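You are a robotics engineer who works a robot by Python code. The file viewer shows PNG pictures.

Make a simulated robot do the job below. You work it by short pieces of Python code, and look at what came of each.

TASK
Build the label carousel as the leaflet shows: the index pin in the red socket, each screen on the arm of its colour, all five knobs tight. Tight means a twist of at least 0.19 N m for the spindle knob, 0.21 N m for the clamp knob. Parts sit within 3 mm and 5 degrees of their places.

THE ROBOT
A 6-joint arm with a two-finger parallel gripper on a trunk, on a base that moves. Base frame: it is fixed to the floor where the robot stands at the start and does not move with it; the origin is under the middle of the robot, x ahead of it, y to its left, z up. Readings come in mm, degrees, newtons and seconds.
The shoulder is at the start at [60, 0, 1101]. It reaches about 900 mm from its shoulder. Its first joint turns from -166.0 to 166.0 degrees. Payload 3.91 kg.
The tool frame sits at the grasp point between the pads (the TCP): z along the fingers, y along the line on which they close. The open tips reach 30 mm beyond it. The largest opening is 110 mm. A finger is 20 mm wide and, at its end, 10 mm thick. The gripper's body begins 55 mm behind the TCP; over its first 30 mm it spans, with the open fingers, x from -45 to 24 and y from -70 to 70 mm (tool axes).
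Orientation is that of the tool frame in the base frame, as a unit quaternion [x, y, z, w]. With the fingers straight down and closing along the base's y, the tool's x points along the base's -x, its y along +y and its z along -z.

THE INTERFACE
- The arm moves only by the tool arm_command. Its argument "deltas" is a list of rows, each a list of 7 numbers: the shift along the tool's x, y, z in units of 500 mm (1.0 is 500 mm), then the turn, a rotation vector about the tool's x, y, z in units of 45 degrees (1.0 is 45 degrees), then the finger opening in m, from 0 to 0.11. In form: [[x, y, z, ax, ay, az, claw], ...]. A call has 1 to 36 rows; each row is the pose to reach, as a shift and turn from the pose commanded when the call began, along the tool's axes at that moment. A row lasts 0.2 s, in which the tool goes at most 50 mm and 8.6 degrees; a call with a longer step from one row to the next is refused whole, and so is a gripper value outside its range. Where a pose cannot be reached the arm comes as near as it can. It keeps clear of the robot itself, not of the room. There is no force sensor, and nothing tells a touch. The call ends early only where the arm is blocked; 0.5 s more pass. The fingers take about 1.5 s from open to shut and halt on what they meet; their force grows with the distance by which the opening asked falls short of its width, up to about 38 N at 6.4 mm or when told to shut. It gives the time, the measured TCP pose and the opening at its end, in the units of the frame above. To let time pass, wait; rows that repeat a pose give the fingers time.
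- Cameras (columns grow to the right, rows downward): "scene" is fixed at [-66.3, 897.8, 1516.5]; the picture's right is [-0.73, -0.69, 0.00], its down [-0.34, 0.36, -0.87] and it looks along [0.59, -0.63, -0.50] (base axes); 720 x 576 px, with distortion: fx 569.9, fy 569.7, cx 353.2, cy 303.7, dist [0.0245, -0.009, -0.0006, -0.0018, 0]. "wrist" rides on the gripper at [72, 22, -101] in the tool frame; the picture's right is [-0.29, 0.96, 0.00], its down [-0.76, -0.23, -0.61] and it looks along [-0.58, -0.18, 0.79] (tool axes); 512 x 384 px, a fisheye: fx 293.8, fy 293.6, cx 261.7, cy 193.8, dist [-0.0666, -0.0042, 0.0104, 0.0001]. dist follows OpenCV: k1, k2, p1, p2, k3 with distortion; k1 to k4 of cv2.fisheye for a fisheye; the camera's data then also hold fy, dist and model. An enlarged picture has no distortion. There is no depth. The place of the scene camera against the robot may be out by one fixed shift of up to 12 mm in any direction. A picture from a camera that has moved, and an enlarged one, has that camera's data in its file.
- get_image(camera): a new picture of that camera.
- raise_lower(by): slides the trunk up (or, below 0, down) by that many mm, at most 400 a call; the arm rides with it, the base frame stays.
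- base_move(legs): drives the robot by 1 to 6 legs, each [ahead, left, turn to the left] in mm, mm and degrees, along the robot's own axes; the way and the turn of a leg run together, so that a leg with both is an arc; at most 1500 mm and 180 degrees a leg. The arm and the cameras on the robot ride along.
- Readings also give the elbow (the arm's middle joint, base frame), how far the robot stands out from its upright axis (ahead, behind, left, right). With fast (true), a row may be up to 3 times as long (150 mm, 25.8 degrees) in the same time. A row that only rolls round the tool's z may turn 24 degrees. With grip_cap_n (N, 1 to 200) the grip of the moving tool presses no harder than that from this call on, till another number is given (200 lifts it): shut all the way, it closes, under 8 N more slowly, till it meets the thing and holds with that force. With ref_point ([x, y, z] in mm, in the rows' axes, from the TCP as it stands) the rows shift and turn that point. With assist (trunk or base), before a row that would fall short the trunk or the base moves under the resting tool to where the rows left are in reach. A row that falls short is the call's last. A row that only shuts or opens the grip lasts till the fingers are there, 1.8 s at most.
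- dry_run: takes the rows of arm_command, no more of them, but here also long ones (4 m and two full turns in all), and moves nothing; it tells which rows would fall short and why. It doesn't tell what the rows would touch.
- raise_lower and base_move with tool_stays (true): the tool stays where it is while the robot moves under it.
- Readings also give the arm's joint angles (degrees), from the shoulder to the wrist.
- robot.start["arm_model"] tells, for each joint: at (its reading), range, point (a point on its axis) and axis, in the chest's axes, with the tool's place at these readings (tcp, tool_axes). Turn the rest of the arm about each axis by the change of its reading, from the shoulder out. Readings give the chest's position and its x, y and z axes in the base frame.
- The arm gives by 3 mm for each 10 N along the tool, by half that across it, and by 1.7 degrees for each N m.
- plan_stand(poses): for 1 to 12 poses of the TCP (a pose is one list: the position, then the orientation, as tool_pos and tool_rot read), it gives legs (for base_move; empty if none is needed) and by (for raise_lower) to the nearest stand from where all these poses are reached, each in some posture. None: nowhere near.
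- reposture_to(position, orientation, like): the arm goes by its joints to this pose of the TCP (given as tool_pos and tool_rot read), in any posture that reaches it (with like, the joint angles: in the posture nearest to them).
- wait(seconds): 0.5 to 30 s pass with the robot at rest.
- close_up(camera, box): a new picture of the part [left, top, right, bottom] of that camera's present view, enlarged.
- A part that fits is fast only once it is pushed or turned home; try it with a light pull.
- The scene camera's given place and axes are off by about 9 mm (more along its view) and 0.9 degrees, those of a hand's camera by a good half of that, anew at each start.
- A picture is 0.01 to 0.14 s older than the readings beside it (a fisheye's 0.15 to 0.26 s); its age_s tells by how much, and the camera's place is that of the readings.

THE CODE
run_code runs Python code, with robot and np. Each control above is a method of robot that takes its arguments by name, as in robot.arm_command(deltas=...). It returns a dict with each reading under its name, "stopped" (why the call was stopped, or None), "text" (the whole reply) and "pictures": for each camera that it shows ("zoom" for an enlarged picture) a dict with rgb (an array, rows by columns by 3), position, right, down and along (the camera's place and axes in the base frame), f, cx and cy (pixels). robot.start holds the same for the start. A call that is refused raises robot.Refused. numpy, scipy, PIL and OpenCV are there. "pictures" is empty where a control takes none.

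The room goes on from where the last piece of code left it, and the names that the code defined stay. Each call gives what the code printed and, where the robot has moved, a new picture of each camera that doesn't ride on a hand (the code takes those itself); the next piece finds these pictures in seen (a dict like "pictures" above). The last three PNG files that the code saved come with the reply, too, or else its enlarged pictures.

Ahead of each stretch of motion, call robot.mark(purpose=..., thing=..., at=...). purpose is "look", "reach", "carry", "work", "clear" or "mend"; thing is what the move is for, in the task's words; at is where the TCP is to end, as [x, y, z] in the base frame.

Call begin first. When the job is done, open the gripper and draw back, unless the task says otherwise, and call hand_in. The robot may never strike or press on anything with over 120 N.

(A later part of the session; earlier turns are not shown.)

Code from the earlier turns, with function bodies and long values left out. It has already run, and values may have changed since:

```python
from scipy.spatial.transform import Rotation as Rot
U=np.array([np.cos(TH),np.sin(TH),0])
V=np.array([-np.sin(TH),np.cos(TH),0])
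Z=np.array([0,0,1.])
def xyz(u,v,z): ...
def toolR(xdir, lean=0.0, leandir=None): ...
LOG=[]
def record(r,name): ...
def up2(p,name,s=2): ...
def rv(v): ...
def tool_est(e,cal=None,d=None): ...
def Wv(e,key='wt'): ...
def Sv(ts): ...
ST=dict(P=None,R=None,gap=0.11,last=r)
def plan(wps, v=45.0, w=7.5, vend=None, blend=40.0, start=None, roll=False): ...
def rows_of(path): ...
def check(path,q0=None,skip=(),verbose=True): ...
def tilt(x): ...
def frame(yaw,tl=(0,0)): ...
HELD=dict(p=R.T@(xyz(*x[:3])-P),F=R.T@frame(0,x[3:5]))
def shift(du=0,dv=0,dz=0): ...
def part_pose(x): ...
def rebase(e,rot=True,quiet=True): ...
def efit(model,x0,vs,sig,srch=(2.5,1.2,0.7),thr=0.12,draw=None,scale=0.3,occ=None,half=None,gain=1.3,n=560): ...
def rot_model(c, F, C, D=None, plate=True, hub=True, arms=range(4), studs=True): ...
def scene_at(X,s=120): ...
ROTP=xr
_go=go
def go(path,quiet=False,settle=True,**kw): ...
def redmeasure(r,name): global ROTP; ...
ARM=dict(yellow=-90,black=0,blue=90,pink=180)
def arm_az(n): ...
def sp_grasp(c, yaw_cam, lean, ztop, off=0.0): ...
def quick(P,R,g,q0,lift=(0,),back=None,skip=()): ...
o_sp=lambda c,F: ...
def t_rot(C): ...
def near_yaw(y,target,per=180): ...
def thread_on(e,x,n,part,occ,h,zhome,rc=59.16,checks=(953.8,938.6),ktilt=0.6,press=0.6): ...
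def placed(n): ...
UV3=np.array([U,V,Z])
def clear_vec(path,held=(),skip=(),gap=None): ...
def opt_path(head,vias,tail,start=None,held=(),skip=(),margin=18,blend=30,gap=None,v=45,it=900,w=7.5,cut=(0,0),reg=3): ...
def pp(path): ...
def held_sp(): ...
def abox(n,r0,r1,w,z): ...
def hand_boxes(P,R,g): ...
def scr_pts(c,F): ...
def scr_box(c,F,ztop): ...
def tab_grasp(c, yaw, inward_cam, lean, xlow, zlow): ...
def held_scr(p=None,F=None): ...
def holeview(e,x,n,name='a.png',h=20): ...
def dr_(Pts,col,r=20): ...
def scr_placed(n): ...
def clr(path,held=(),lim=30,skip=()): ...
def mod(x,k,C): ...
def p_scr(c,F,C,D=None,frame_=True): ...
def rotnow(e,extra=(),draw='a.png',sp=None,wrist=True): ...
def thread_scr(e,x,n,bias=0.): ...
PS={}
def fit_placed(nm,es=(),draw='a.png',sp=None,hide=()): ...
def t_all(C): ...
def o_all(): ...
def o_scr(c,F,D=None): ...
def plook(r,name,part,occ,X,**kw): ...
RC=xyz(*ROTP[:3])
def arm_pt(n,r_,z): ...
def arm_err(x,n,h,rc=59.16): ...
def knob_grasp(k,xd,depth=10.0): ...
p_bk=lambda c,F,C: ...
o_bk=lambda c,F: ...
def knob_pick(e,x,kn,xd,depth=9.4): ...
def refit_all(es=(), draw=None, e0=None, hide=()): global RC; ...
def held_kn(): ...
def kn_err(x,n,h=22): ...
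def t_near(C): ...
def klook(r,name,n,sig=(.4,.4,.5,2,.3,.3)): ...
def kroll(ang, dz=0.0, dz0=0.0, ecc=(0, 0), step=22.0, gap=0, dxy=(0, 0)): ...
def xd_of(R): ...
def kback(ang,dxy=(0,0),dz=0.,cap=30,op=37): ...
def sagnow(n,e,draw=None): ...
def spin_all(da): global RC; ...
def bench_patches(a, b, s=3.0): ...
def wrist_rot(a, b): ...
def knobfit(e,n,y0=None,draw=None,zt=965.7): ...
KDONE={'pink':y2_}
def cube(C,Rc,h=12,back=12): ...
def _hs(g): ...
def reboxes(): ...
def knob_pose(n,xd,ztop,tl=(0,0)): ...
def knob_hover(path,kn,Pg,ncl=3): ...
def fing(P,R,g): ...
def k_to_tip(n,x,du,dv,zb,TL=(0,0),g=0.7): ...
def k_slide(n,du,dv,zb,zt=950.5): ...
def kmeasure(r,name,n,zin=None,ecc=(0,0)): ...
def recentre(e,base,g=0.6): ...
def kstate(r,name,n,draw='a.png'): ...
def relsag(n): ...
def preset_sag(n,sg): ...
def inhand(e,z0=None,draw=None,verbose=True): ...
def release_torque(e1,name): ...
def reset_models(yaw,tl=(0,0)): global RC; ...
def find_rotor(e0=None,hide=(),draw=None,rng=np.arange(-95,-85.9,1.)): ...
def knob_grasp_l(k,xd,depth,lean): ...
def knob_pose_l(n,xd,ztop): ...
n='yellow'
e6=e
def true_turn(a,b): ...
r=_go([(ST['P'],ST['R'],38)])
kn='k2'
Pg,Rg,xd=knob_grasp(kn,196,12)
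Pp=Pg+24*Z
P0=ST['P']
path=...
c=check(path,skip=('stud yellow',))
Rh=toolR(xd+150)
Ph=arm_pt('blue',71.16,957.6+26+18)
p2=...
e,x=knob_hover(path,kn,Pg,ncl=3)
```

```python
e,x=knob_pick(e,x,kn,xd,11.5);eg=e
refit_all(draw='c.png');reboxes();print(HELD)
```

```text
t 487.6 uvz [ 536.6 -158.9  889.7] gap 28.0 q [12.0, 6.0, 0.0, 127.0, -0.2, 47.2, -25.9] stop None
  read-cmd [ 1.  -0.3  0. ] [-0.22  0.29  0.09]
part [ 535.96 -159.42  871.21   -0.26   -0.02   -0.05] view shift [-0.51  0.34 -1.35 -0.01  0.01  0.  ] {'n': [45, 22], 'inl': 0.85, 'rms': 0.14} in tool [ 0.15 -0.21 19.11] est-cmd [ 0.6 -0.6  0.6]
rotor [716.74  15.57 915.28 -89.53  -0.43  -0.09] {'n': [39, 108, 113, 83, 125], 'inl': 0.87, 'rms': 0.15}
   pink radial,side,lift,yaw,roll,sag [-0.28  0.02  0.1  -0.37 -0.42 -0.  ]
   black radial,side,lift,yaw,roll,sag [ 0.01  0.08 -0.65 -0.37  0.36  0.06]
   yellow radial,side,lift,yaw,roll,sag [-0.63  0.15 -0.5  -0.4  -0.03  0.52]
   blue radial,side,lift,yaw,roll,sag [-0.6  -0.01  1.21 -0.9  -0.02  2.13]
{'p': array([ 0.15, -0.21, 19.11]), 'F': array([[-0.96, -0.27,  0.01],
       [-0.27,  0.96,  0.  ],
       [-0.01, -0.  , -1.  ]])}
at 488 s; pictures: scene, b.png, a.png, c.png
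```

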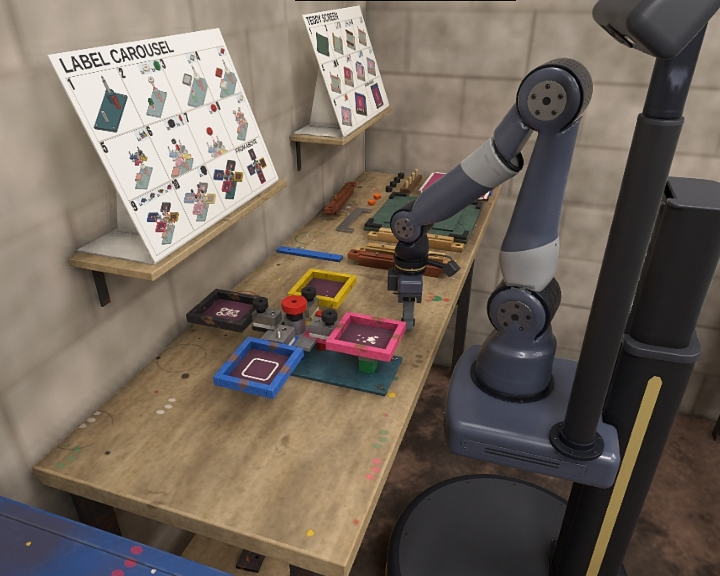

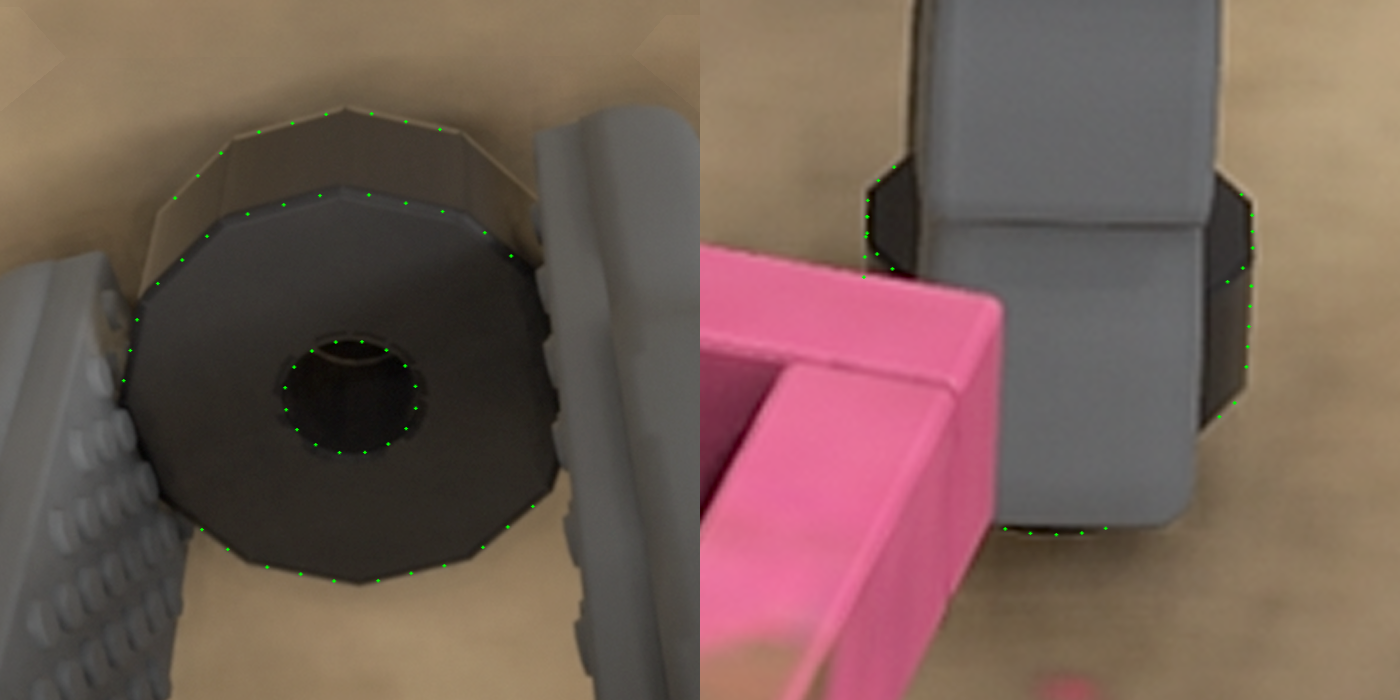

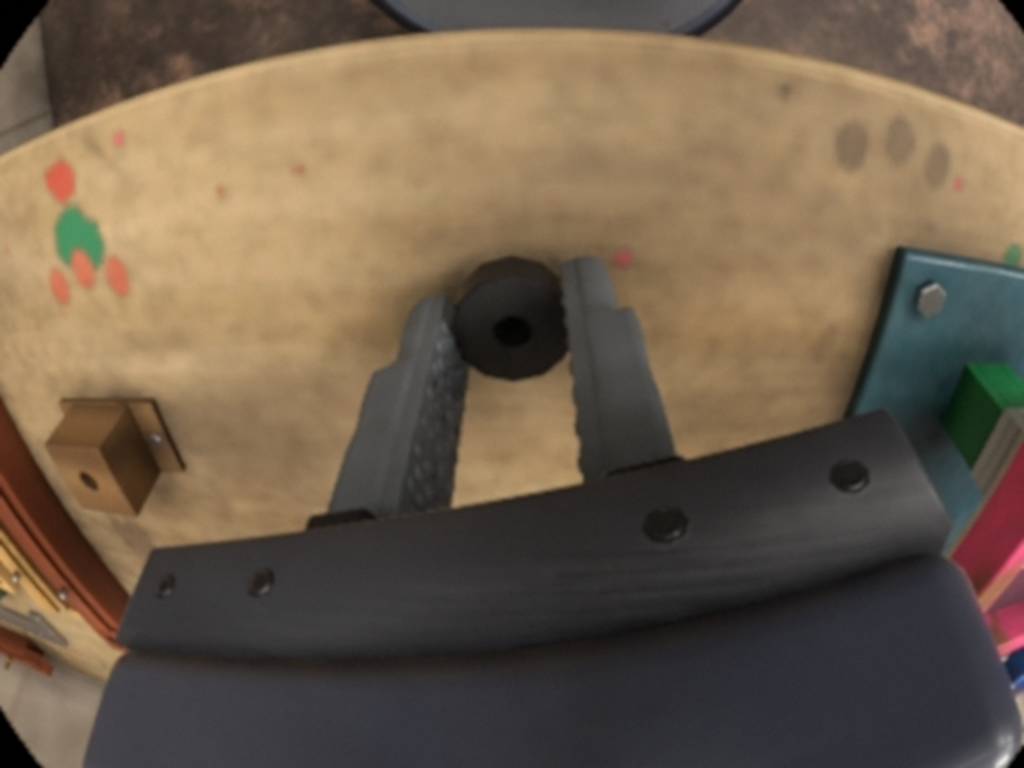

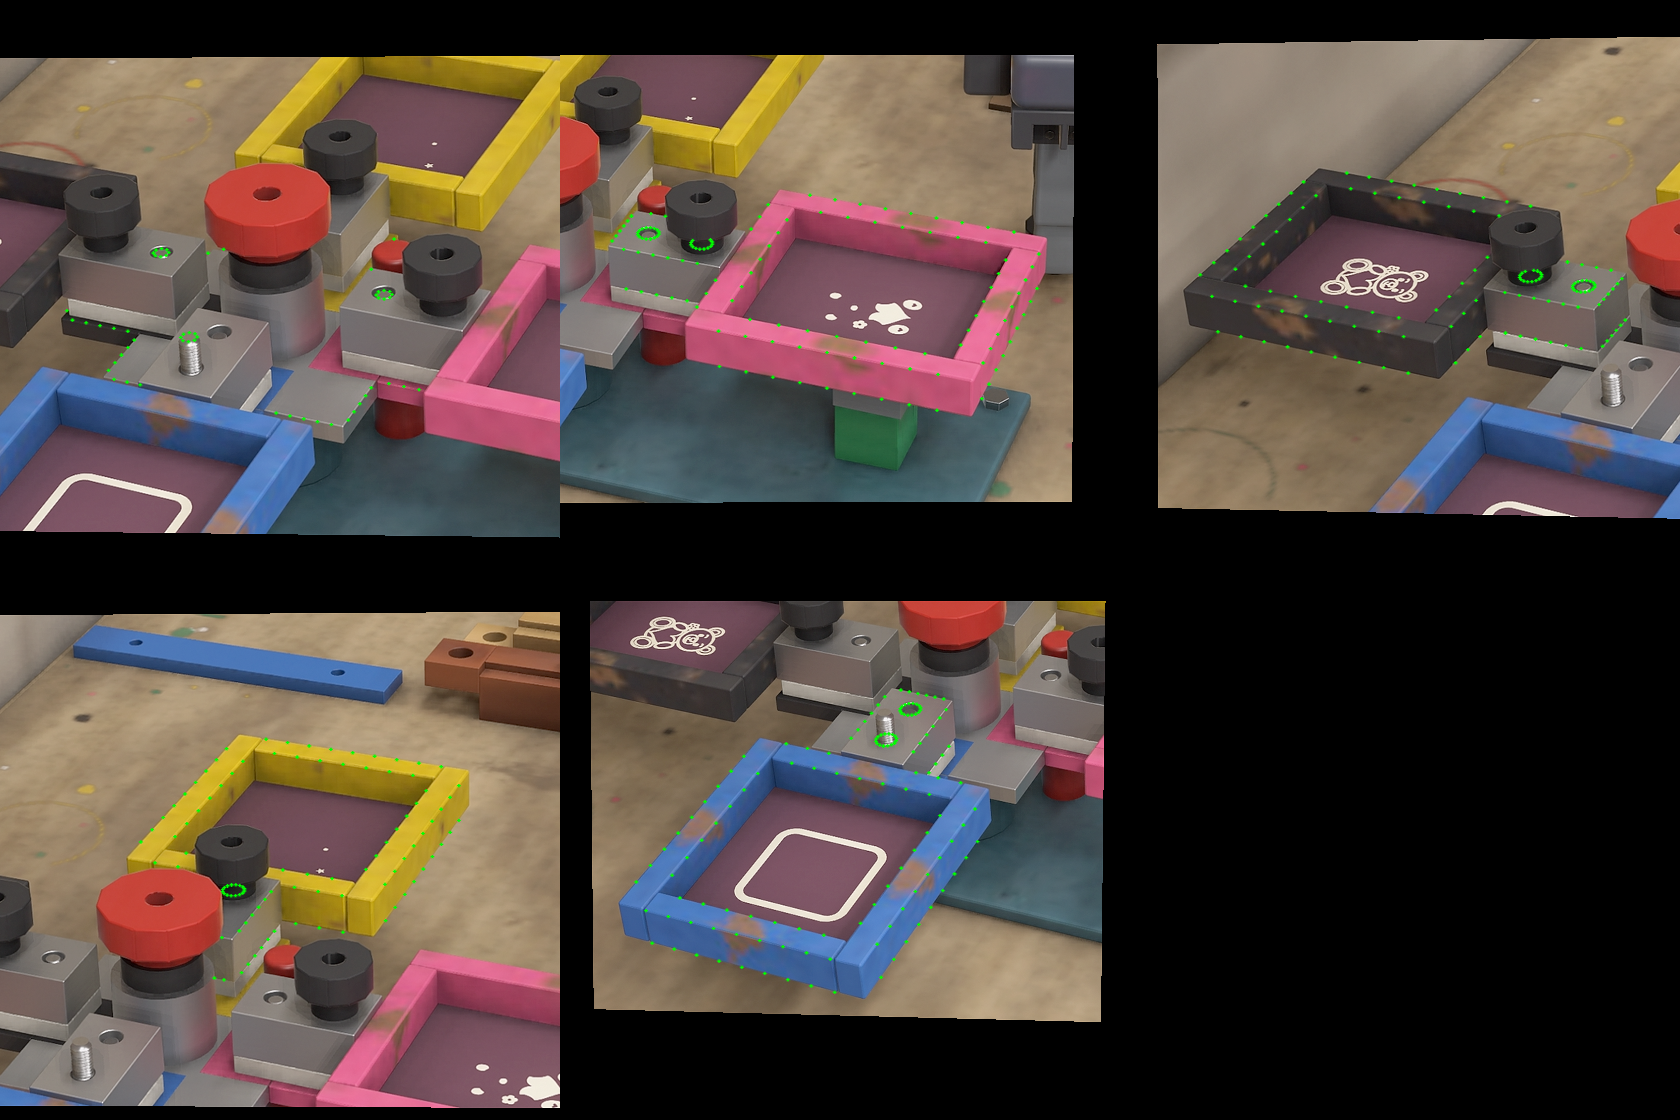

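```python
def refit2(es=(),draw=None,e0=None,hide=(),loose=()):
    global RC
    e0=e0 or LOG[-1];nm=list(PS);sps=[scene_at(xyz(716,15,930))]+[scene_at(arm_pt(k,114,933),124) for k in nm];vs=[Sv(t) for t in sps]+[Wv(a) for a in es];ns=len(sps)
    def pose(x,i):
        c,F=part_pose(x[:6]);G=F@rv([0,0,ARM[nm[i]]+90]);y=x[6+6*i:12+6*i];Fs=G@rv([y[4],y[5],y[3]]);return c+G@[59.16+y[0],y[1],8+y[2]+24*np.radians(y[5])]+20*Fs[:,2],Fs
    def m(x,k,C):
        d=xyz(*x[6+6*len(nm)+3*(k-ns):][:3]) if k>=ns else np.zeros(3);o=[]
        if k==0 or k>=ns: o+=rot_model(*part_pose(x[:6]),C+d,hub=False)[:-1]
        for i in range(len(nm)):
            if k==i+1 or k>=ns: o+=p_scr(*pose(x,i),C+d)
        return [(a-d,t) for a,t in o]
    x0=[716.55,15.25,915.3,ROTP[3],-.1,0];c,F=part_pose(x0);sg=[]
    for k in nm:
        G=F@rv([0,0,ARM[k]+90]);cs,Fs=part_pose(PS[k]);a=np.degrees(Rot.from_matrix(G.T@Fs).as_rotvec())
        x0+=[-.2,0,0,a[2],0,a[1] if k in loose else 0];sg+=[.3,.15,.05,1,.03,1.5 if k in loose else .03]
    ob=o_all()+list(hide);oc={k:ob+hand_boxes(*tool_est(e0),e0['gap']) for k in range(ns)};oc.update({ns+j:ob+hand_boxes(*tool_est(a),a['gap']) for j,a in enumerate(es)})
    x,o=efit(m,x0+[0,0,0]*len(es),vs,[.2,.2,.1,.5,.5,.5]+sg+[.5]*3*len(es),occ=oc,draw=draw,thr=.1,srch=(2,1.2,.7))
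    ROTP[:6]=x[:6];RC=xyz(*ROTP[:3]);print('rotor',x[:6].round(2),o)
    for i,k in enumerate(nm):
        cs,Fs=pose(x,i);z=Fs[:,2];tl=[np.degrees(-z@V),np.degrees(z@U)];xx=tilt(tl).T@Fs[:,0];PS[k]=np.r_[cs@UV3.T,np.degrees(np.arctan2(xx@V,xx@U)),tl]
        print('  ',k,'radial,side,lift,yaw,roll,sag',x[6+6*i:12+6*i].round(2))
refit2(loose=('blue',));refit2(loose=('blue','yellow'));reboxes()
n='blue';rebase(eg)
Ph,Rh=knob_pose(n,345,957.6+22+4);P0=ST['P'];x0_=xd_of(ST['R'])%360
path=plan([(P0+40*Z,toolR(x0_+12),0),(xyz(578,-92,1012),toolR(x0_+60),0),(xyz(664,48,1032),toolR(x0_+115),0),(Ph+xyz(-6,-1,12),Rh,0),(Ph,Rh,0,10)],blend=25,w=7.8)
pp(path);c=check(path);clr(path,held_kn(),lim=35);print(robot.dry_run(deltas=rows_of(path))['text'])
```

```text
rotor [716.73  15.72 915.15 -89.3    0.02   0.01] {'n': [39, 102, 113, 80, 123], 'inl': 0.85, 'rms': 0.16}
   pink radial,side,lift,yaw,roll,sag [-0.26  0.01  0.   -0.67  0.    0.01]
   black radial,side,lift,yaw,roll,sag [-0.29  0.18 -0.03 -0.57 -0.01 -0.  ]
   yellow radial,side,lift,yaw,roll,sag [-0.41  0.02 -0.01 -0.7   0.    0.01]
   blue radial,side,lift,yaw,roll,sag [-0.4  -0.05  0.01 -1.16 -0.    2.57]
rotor [716.72  15.7  915.16 -89.31  -0.02   0.01] {'n': [38, 104, 113, 81, 122], 'inl': 0.85, 'rms': 0.16}
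   pink radial,side,lift,yaw,roll,sag [-0.24  0.    0.   -0.68  0.    0.01]
   black radial,side,lift,yaw,roll,sag [-0.3   0.19 -0.03 -0.56 -0.01 -0.  ]
   yellow radial,side,lift,yaw,roll,sag [-0.44 -0.01 -0.01 -0.66  0.    0.12]
   blue radial,side,lift,yaw,roll,sag [-0.43 -0.06  0.01 -1.16 -0.01  2.54]
536 -159 898 x198 | 536 -158 921 x205 | 541 -151 939 x212 | 547 -140 952 x220 | 554 -129 966 x228 | 561 -118 979 x236 | 568 -108 992 x244 | 575 -96 1004 x251 | 584 -80 1012 x259 | 596 -61 1016 x267 | 608 -41 1019 x275 | 620 -22 1022 x282 | 633 -2 1024 x290 | 645 17 1027 x298 | 657 36 1030 x306 | 668 50 1029 x314 | 679 60 1026 x321 | 689 68 1022 x329 | 699 77 1018 x337 | 708 84 1013 x343 | 714 86 1006 x344 | 715 86 1002 x344
22 rows; bad 0 q end [ -25.   27.   77.   -0.   76. -139.] j5 min 47.0 j6 -139.0 -26.0 dq [3. 4. 4. 0. 5. 7.] {'frame pink': (46.5, 'finger', 9), 'stud pink': (28.0, 'finger', 11), 'tab pink': (48.0, 'finger', 11), 'knob': (17.7, 'finger', 17), 'pin': (58.2, 'finger', 12), 'in pink': (53.7, 'finger', 12), 'tab blue': (27.2, 'finger', 21), 'stud blue': (18.7, 'finger', 21), 'in blue': (29.2, 'finger', 21), 'frame blue': (30.9, 'finger', 21), 'shelf': (23.0, 'cam', 21), 'leaflet': (29.0, 'cam', 21), 'sp blue': (48.7, 'finger', 21), 'sq': (56.2, 'finger', 21), 'armV': (56.2, 'finger', 21), 'tab black': (54.6, 'finger', 21)}
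{'shelf': (23, 21), 'leaflet': (29, 21), 'knob': (18, 17), 'stud blue': (2, 21), 'stud pink': (16, 12), 'in blue': (23, 21), 'frame pink': (35, 10), 'tab blue': (15, 21), 'frame blue': (21, 21)}
every row is in reach
at 488 s; pictures: scene, 3125_zoom.png, 3126_zoom.png, 3127_zoom.png
```

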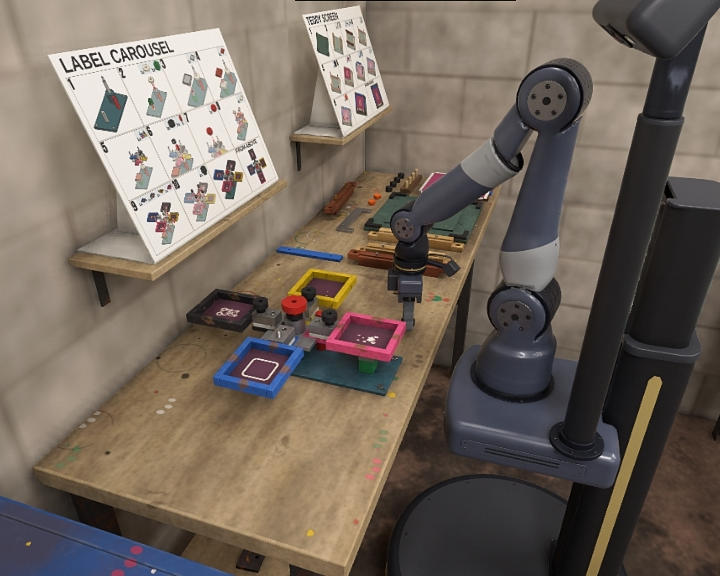

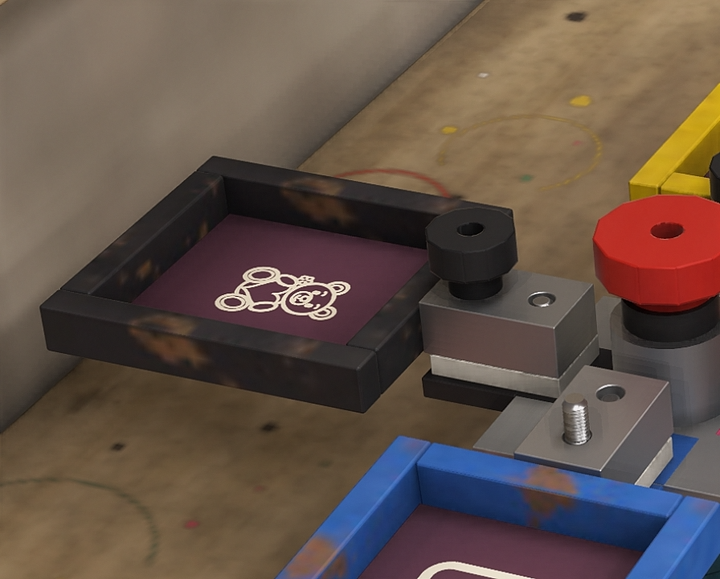

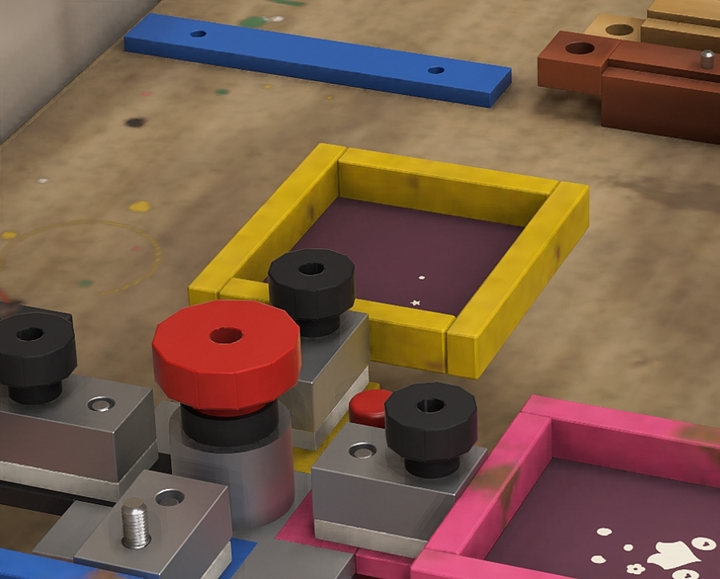

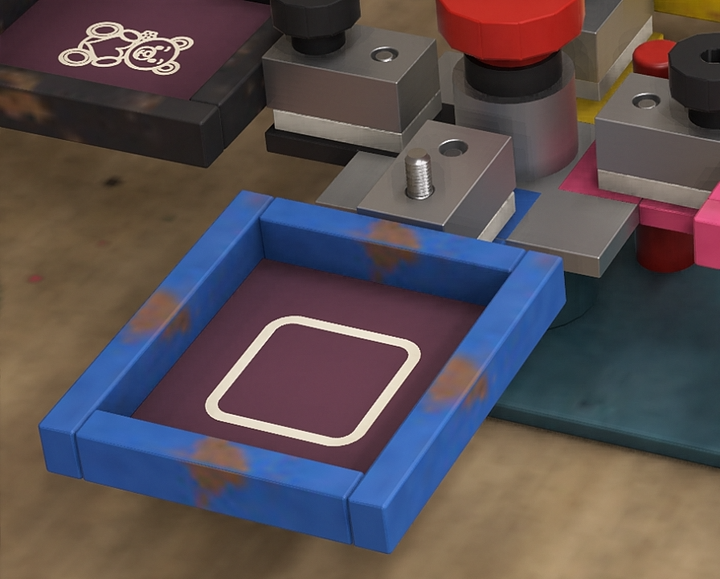

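```python
robot.mark(purpose='carry',thing='black clamp knob',at=(Ph-11*Z).tolist())
r=go(path);e,x=klook(r,'k2 over blue',n);du,dv,zb=kn_err(x,n);up2(e['w'],'a.png')
```

```text
t 492.5 uvz [ 715.6   86.7 1003. ] gap 28.0 q [-25.0, 26.5, 0.0, 77.7, -0.3, 75.3, -138.4] stop None
  read-cmd [-0.1 -0.   0.3] [ 0.16 -0.45 -0.19]
rigid [718.26  87.47 984.09 149.13   0.11  -0.18] [ 0.84  1.33 -0.61  0.05  0.04 -0.01] {'n': [276, 7], 'inl': 0.75, 'rms': 0.18}
part [718.53  87.22 984.83 149.55   0.17  -0.15] view shift [-0.13  0.01 -0.18  0.01 -0.03  0.01] {'n': [342, 39], 'inl': 0.82, 'rms': 0.16} in tool [ 0.61 -0.06 18.2 ] est-cmd [2.1 0.6 0.3]
   blue knob: du 2.72 dv 0.42 bottom z 962.83 top z 984.83 tilt [ 0.17 -0.15]
at 493 s; pictures: scene, b.png, a.png
```

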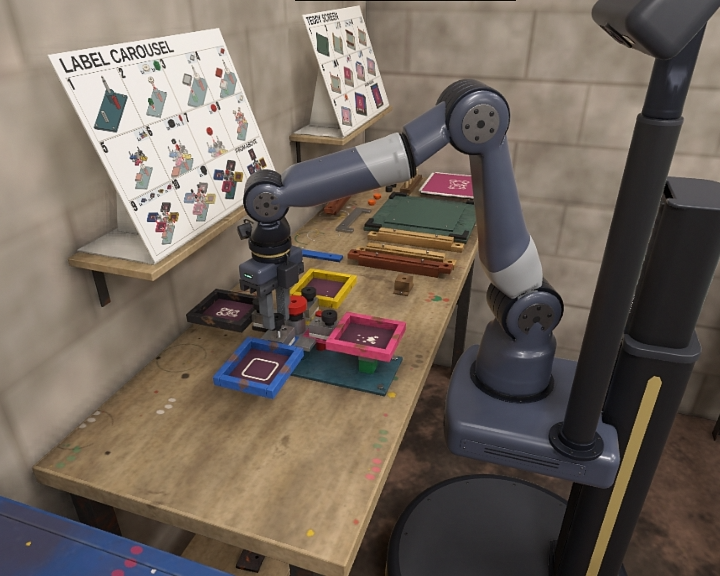

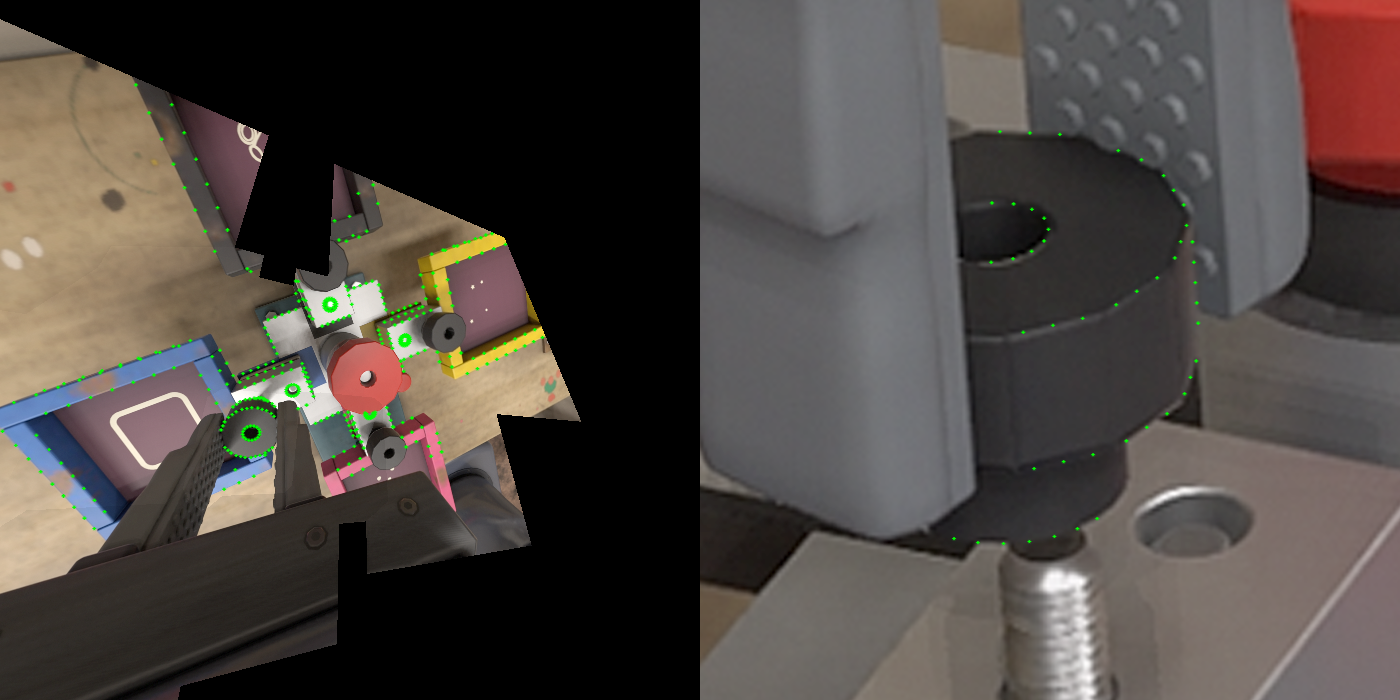

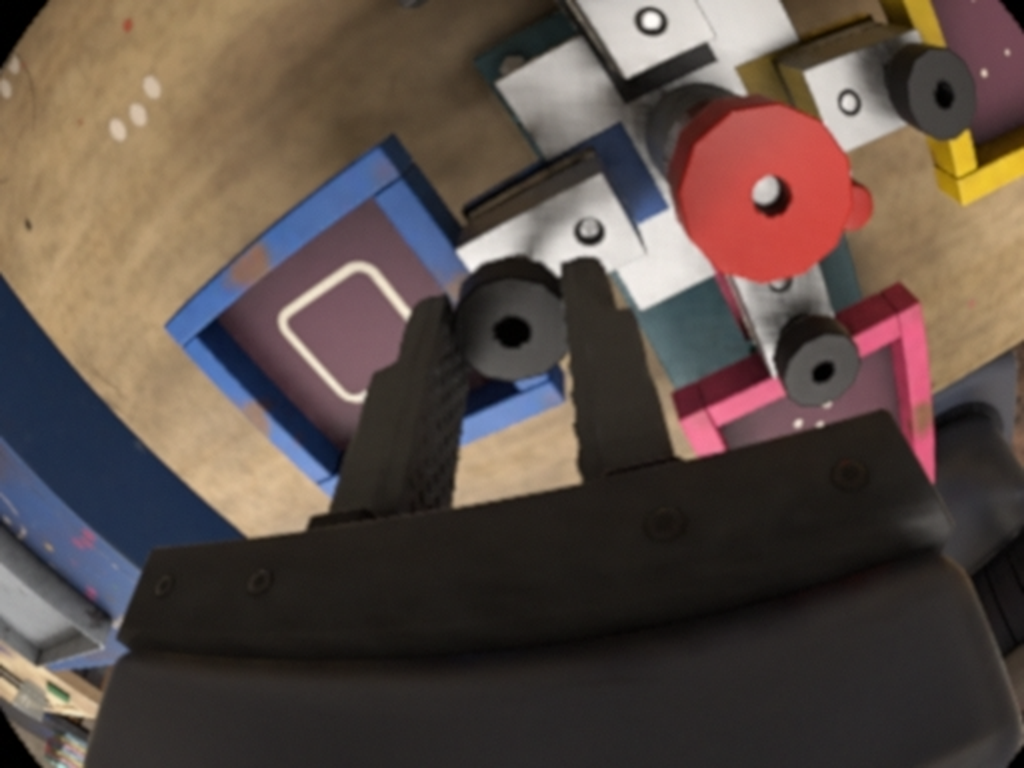

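```python
e,x,du,dv,zb=k_to_tip(n,x,du,dv,zb,g=0.75)
```

```text
t 493.6 uvz [714.   86.1 998.4] gap 28.0 q [-25.2, 26.4, 0.0, 78.7, -0.3, 74.4, -138.3] stop None
  read-cmd [ 0.4 -0.3  0.8] [ 0.27 -0.49 -0.19]
rigid [715.82  86.64 979.21 149.48   0.18  -0.08] [ 1.04  0.63 -0.72  0.14  0.06  0.01] {'n': [261, 25], 'inl': 0.77, 'rms': 0.18}
part [715.96  86.54 979.45 150.03   0.19  -0.1 ] view shift [-0.05  0.06 -0.15 -0.03 -0.02  0.01] {'n': [327, 30], 'inl': 0.8, 'rms': 0.16} in tool [ 0.82  0.03 17.81] est-cmd [ 1.4  0.4 -0.3]
   blue knob: du 0.12 dv -0.25 bottom z 957.45 top z 979.45 tilt [ 0.19 -0.1 ]
at 494 s; pictures: scene, b.png
```

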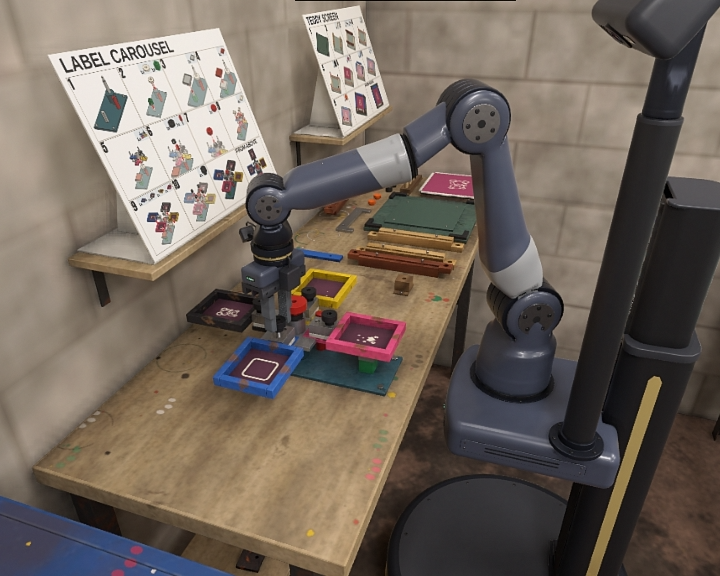

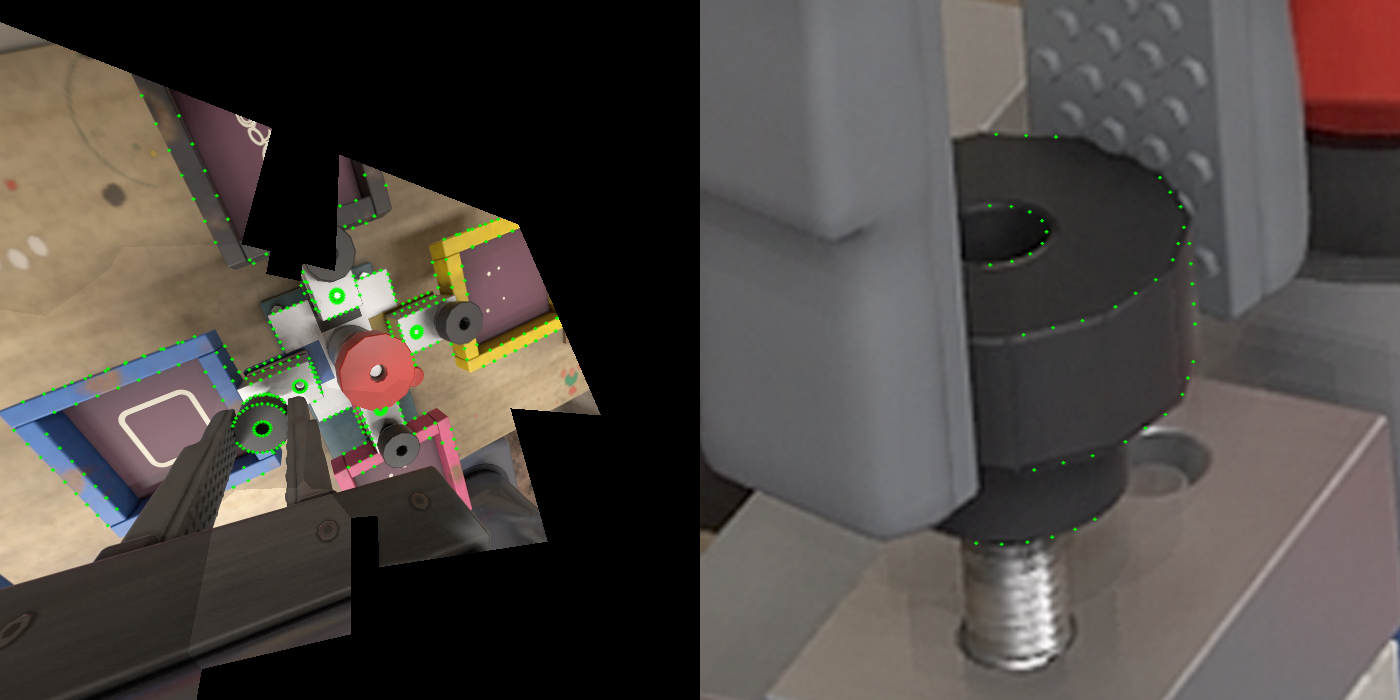

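```python
e,x,du,dv,zb=k_slide(n,du*0.7,dv*0.7,zb,zt=949.6)
fw=kroll(-300,1.04,.4,gap=28);check(fw,skip=('stud blue',));clr(fw,lim=25)
```

```text
t 495.1 uvz [714.   86.3 989. ] gap 27.9 q [-25.2, 27.2, 0.0, 79.0, -0.2, 73.8, -138.2] stop None
  read-cmd [ 0.4 -0.3 -0.7] [-0.09 -0.17 -0.08]
rigid [716.02  86.96 971.79 149.98  -0.02   0.3 ] [ 2.84  0.85 -1.94 -0.05 -0.03 -0.05] {'n': [236, 9], 'inl': 0.74, 'rms': 0.16}
part [716.    87.04 971.65 150.17  -0.03   0.23] view shift [ 0.04  0.01  0.03  0.01 -0.   -0.01] {'n': [313, 31], 'inl': 0.8, 'rms': 0.16} in tool [ 0.75 -0.01 17.98] est-cmd [ 1.7  0.8 -0.1]
   blue knob: du 0.05 dv 0.16 bottom z 949.65 top z 971.65 tilt [-0.03  0.23]
15 rows; bad 0 q end [-25.  27.  79.  -0.  73. 162.] j5 min 73.0 j6 -138.0 162.0 dq [ 0.  0.  0.  0.  0. 21.] {'shelf': (21.3, 'cam', 14), 'leaflet': (32.3, 'cam', 14), 'knob': (17.5, 'finger', 8), 'stud pink': (49.6, 'finger', 10), 'sq': (41.9, 'finger', 14), 'armU': (52.5, 'finger', 8), 'armV': (41.8, 'finger', 14), 'in blue': (15.2, 'finger', 8), 'sp blue': (34.3, 'finger', 14), 'in pink': (56.6, 'finger', 8), 'sp pink': (54.8, 'finger', 9), 'tab pink': (43.1, 'finger', 8), 'tab black': (45.0, 'finger', 14), 'tab blue': (12.8, 'finger', 14), 'frame blue': (16.5, 'finger', 14), 'stud black': (52.8, 'finger', 13), 'sp black': (56.2, 'finger', 14), 'in black': (58.9, 'finger', 14)}
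{'shelf': (21, 14), 'knob': (17, 8), 'stud blue': (8, 9), 'in blue': (15, 14), 'tab blue': (13, 14), 'frame blue': (16, 14)}
at 495 s; pictures: scene, b.png
```

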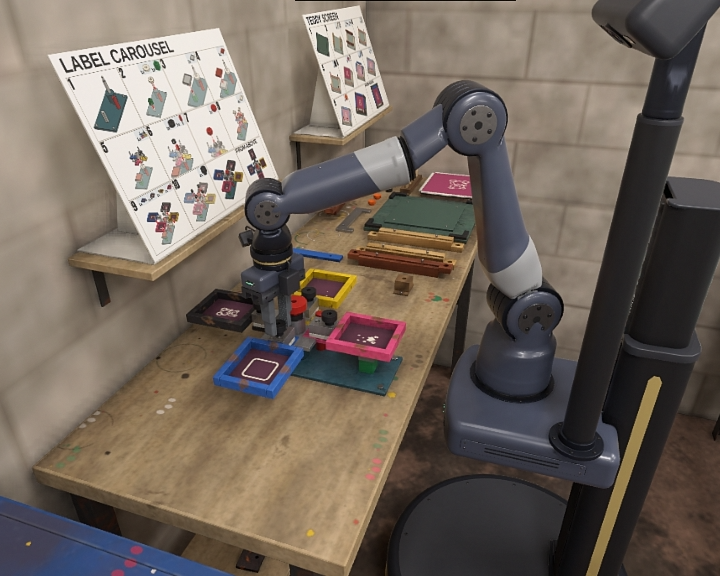

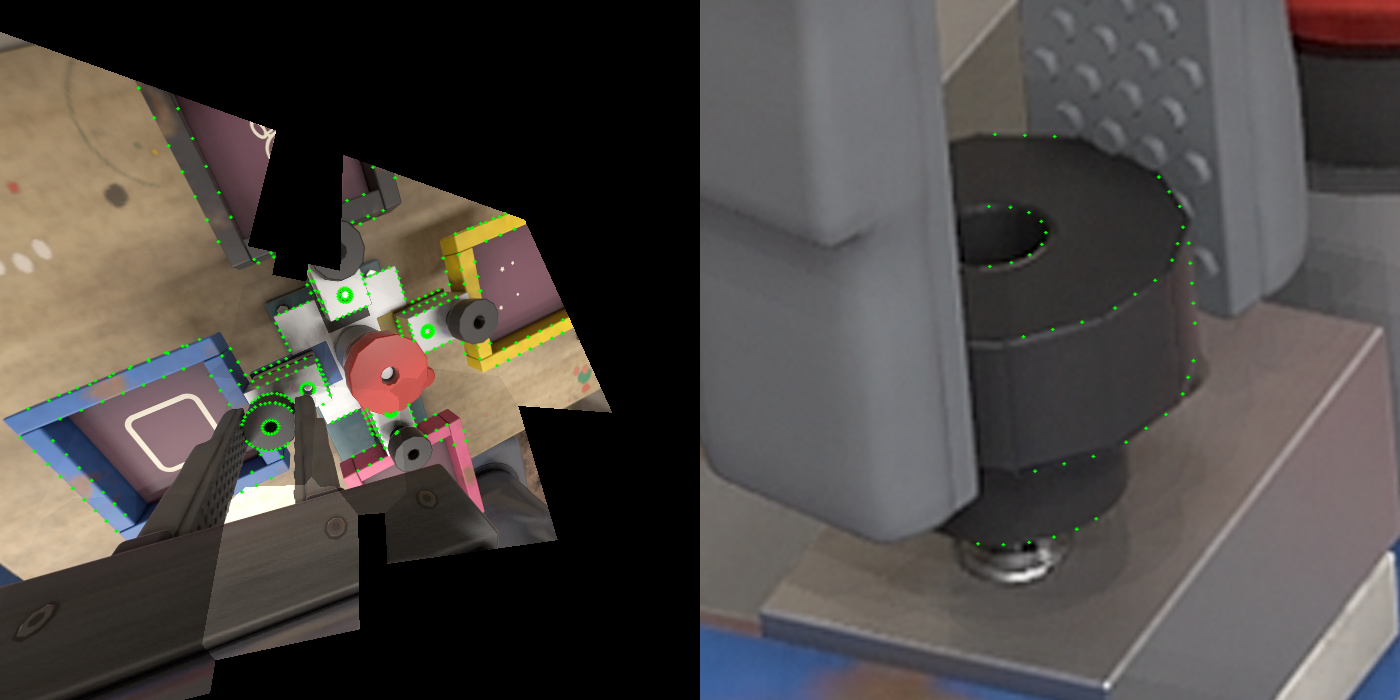

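```python
robot.mark(purpose='work',thing='black clamp knob',at=(ST['P']-6*Z).tolist())
_go([(shift(0,0,-0.9),ST['R'],0)],quiet=True)
ecc=HELD['p'][:2].copy()
r=go(kroll(-296,1.25*296/360,0.5,ecc=ecc));TURN=296;e,x=kmeasure(r,'k2 s1',n,ecc=ecc)
```

```text
t 499.0 uvz [714.5  85.7 987.9] gap 27.8 q [-25.2, 27.3, 0.0, 79.4, -0.3, 73.3, 157.8] stop None
  read-cmd [ 0.7 -0.   0.6] [ 0.01 -0.27 -0.08]
rigid [716.15  87.21 969.34 -55.71   0.14   0.1 ] [ 0.55 -1.12 -0.31  0.08  0.15  0.43] {'n': [193, 15], 'inl': 0.79, 'rms': 0.17}
part [715.9   86.93 968.84 -56.95   0.07  -0.21] view shift [ 0.07 -0.07  0.09  0.01  0.04  0.05] {'n': [273, 24], 'inl': 0.92, 'rms': 0.17} in tool [ 0.39 -0.11 18.57] est-cmd [1.9 0.8 0.1]
   knob top 968.84  knob-vs-hand -1.3  gap 27.80  hand off stud [-0.13 -0.31]  tool tilt [-0.11 -0.1 ] j6 158
at 499 s; pictures: scene, b.png
```

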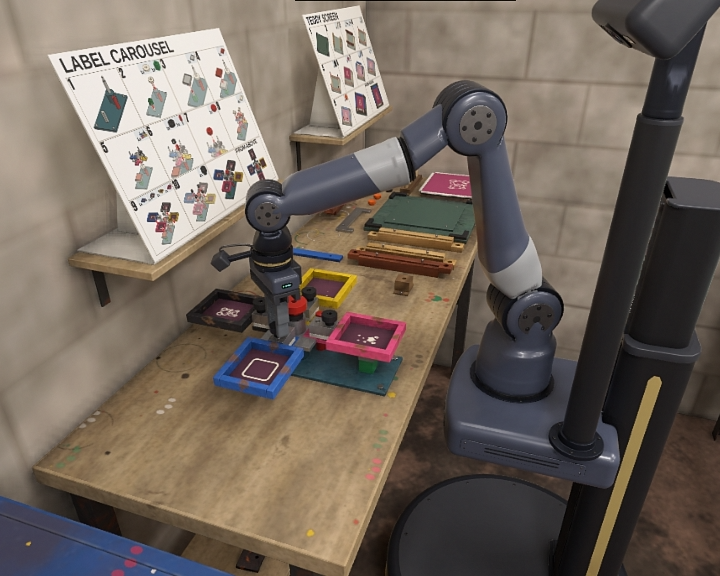

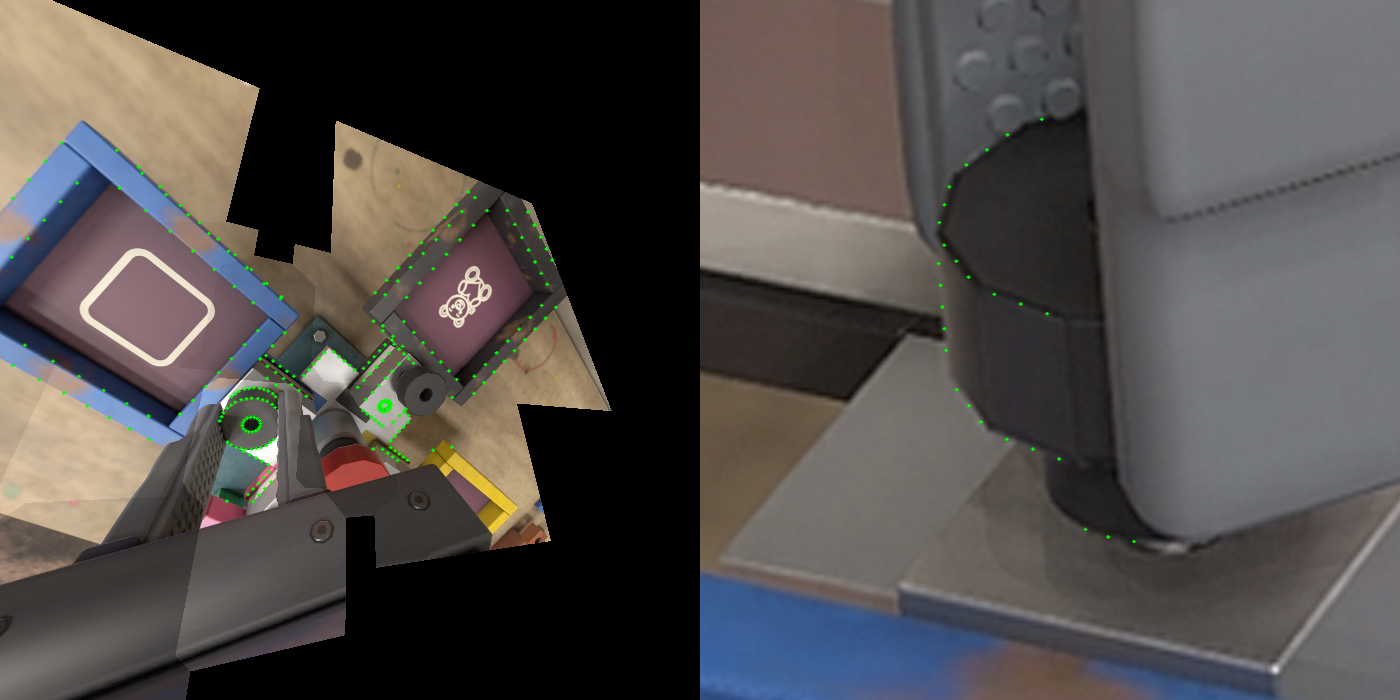

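```python
for i in (2,3):
    dxy=tuple(np.clip(-0.6*e['ax'],-1,1));z0=x[2]
    kback(300,dxy,cap=20);r=go(kroll(-300,1.25*300/360));TURN+=300;e,x=kmeasure(r,'k2 s%d'%i,n)
    if abs(x[2]-(z0-1.04))>0.7 or r['stopped']: print('unexpected');break
print(TURN);refit2(hide=o_bk(arm_pt(n,71.16,966),frame(0)),loose=('blue',),draw='a.png')
```

```text
t 507.7 uvz [714.2  86.3 987.2] gap 28.8 q [-25.2, 27.3, 0.0, 79.5, -0.3, 73.1, 157.9] stop None
  read-cmd [0.3 0.3 0.9] [-0.08 -0.34 -0.17]
rigid [715.96  86.76 967.79 -56.28   0.21   0.  ] [ 2.75  0.21 -1.71  0.2   0.09 -0.15] {'n': [169, 12], 'inl': 0.74, 'rms': 0.17}
part [715.59  86.55 967.45 -56.53   0.52  -0.47] view shift [ 0.06  0.08  0.05  0.01  0.01 -0.04] {'n': [257, 17], 'inl': 0.85, 'rms': 0.16} in tool [-0.5  -0.12 18.96] est-cmd [2.1 0.9 0.2]
   knob top 967.45  knob-vs-hand -0.2  gap 28.80  hand off stud [ 0.16 -0.02]  tool tilt [-0.02 -0.17] j6 158
t 516.4 uvz [713.7  87.1 986.1] gap 28.5 q [-25.0, 27.4, 0.0, 79.6, 0.0, 72.9, 157.5] stop None
  read-cmd [-0.1  1.1  0.9] [ 0.29 -0.07 -0.08]
rigid [716.18  86.84 966.28 -56.08   0.04  -0.09] [ 1.4   0.07 -0.33  0.07 -0.07  0.11] {'n': [166, 4], 'inl': 0.7, 'rms': 0.16}
part [715.77  86.59 966.71 -55.92   0.38  -0.56] view shift [-0.03  0.1  -0.04 -0.02 -0.03 -0.01] {'n': [252, 19], 'inl': 0.85, 'rms': 0.16} in tool [-0.51 -0.07 18.49] est-cmd [ 2.3  0.9 -0. ]
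   knob top 966.71  knob-vs-hand 0.2  gap 28.50  hand off stud [0.3  0.07]  tool tilt [ 0.15 -0.14] j6 158
896
rotor [716.22  15.52 915.13 -89.3   -0.03  -0.17] {'n': [23, 102, 77, 64, 80], 'inl': 0.81, 'rms': 0.16}
   pink radial,side,lift,yaw,roll,sag [-0.19 -0.03 -0.   -0.65  0.    0.01]
   black radial,side,lift,yaw,roll,sag [-0.38  0.08 -0.02 -0.38 -0.    0.01]
   yellow radial,side,lift,yaw,roll,sag [-0.38 -0.01 -0.01 -0.7   0.01  0.01]
   blue radial,side,lift,yaw,roll,sag [-0.21 -0.03  0.   -1.09 -0.01  2.56]
at 516 s; pictures: scene, b.png, a.png
```

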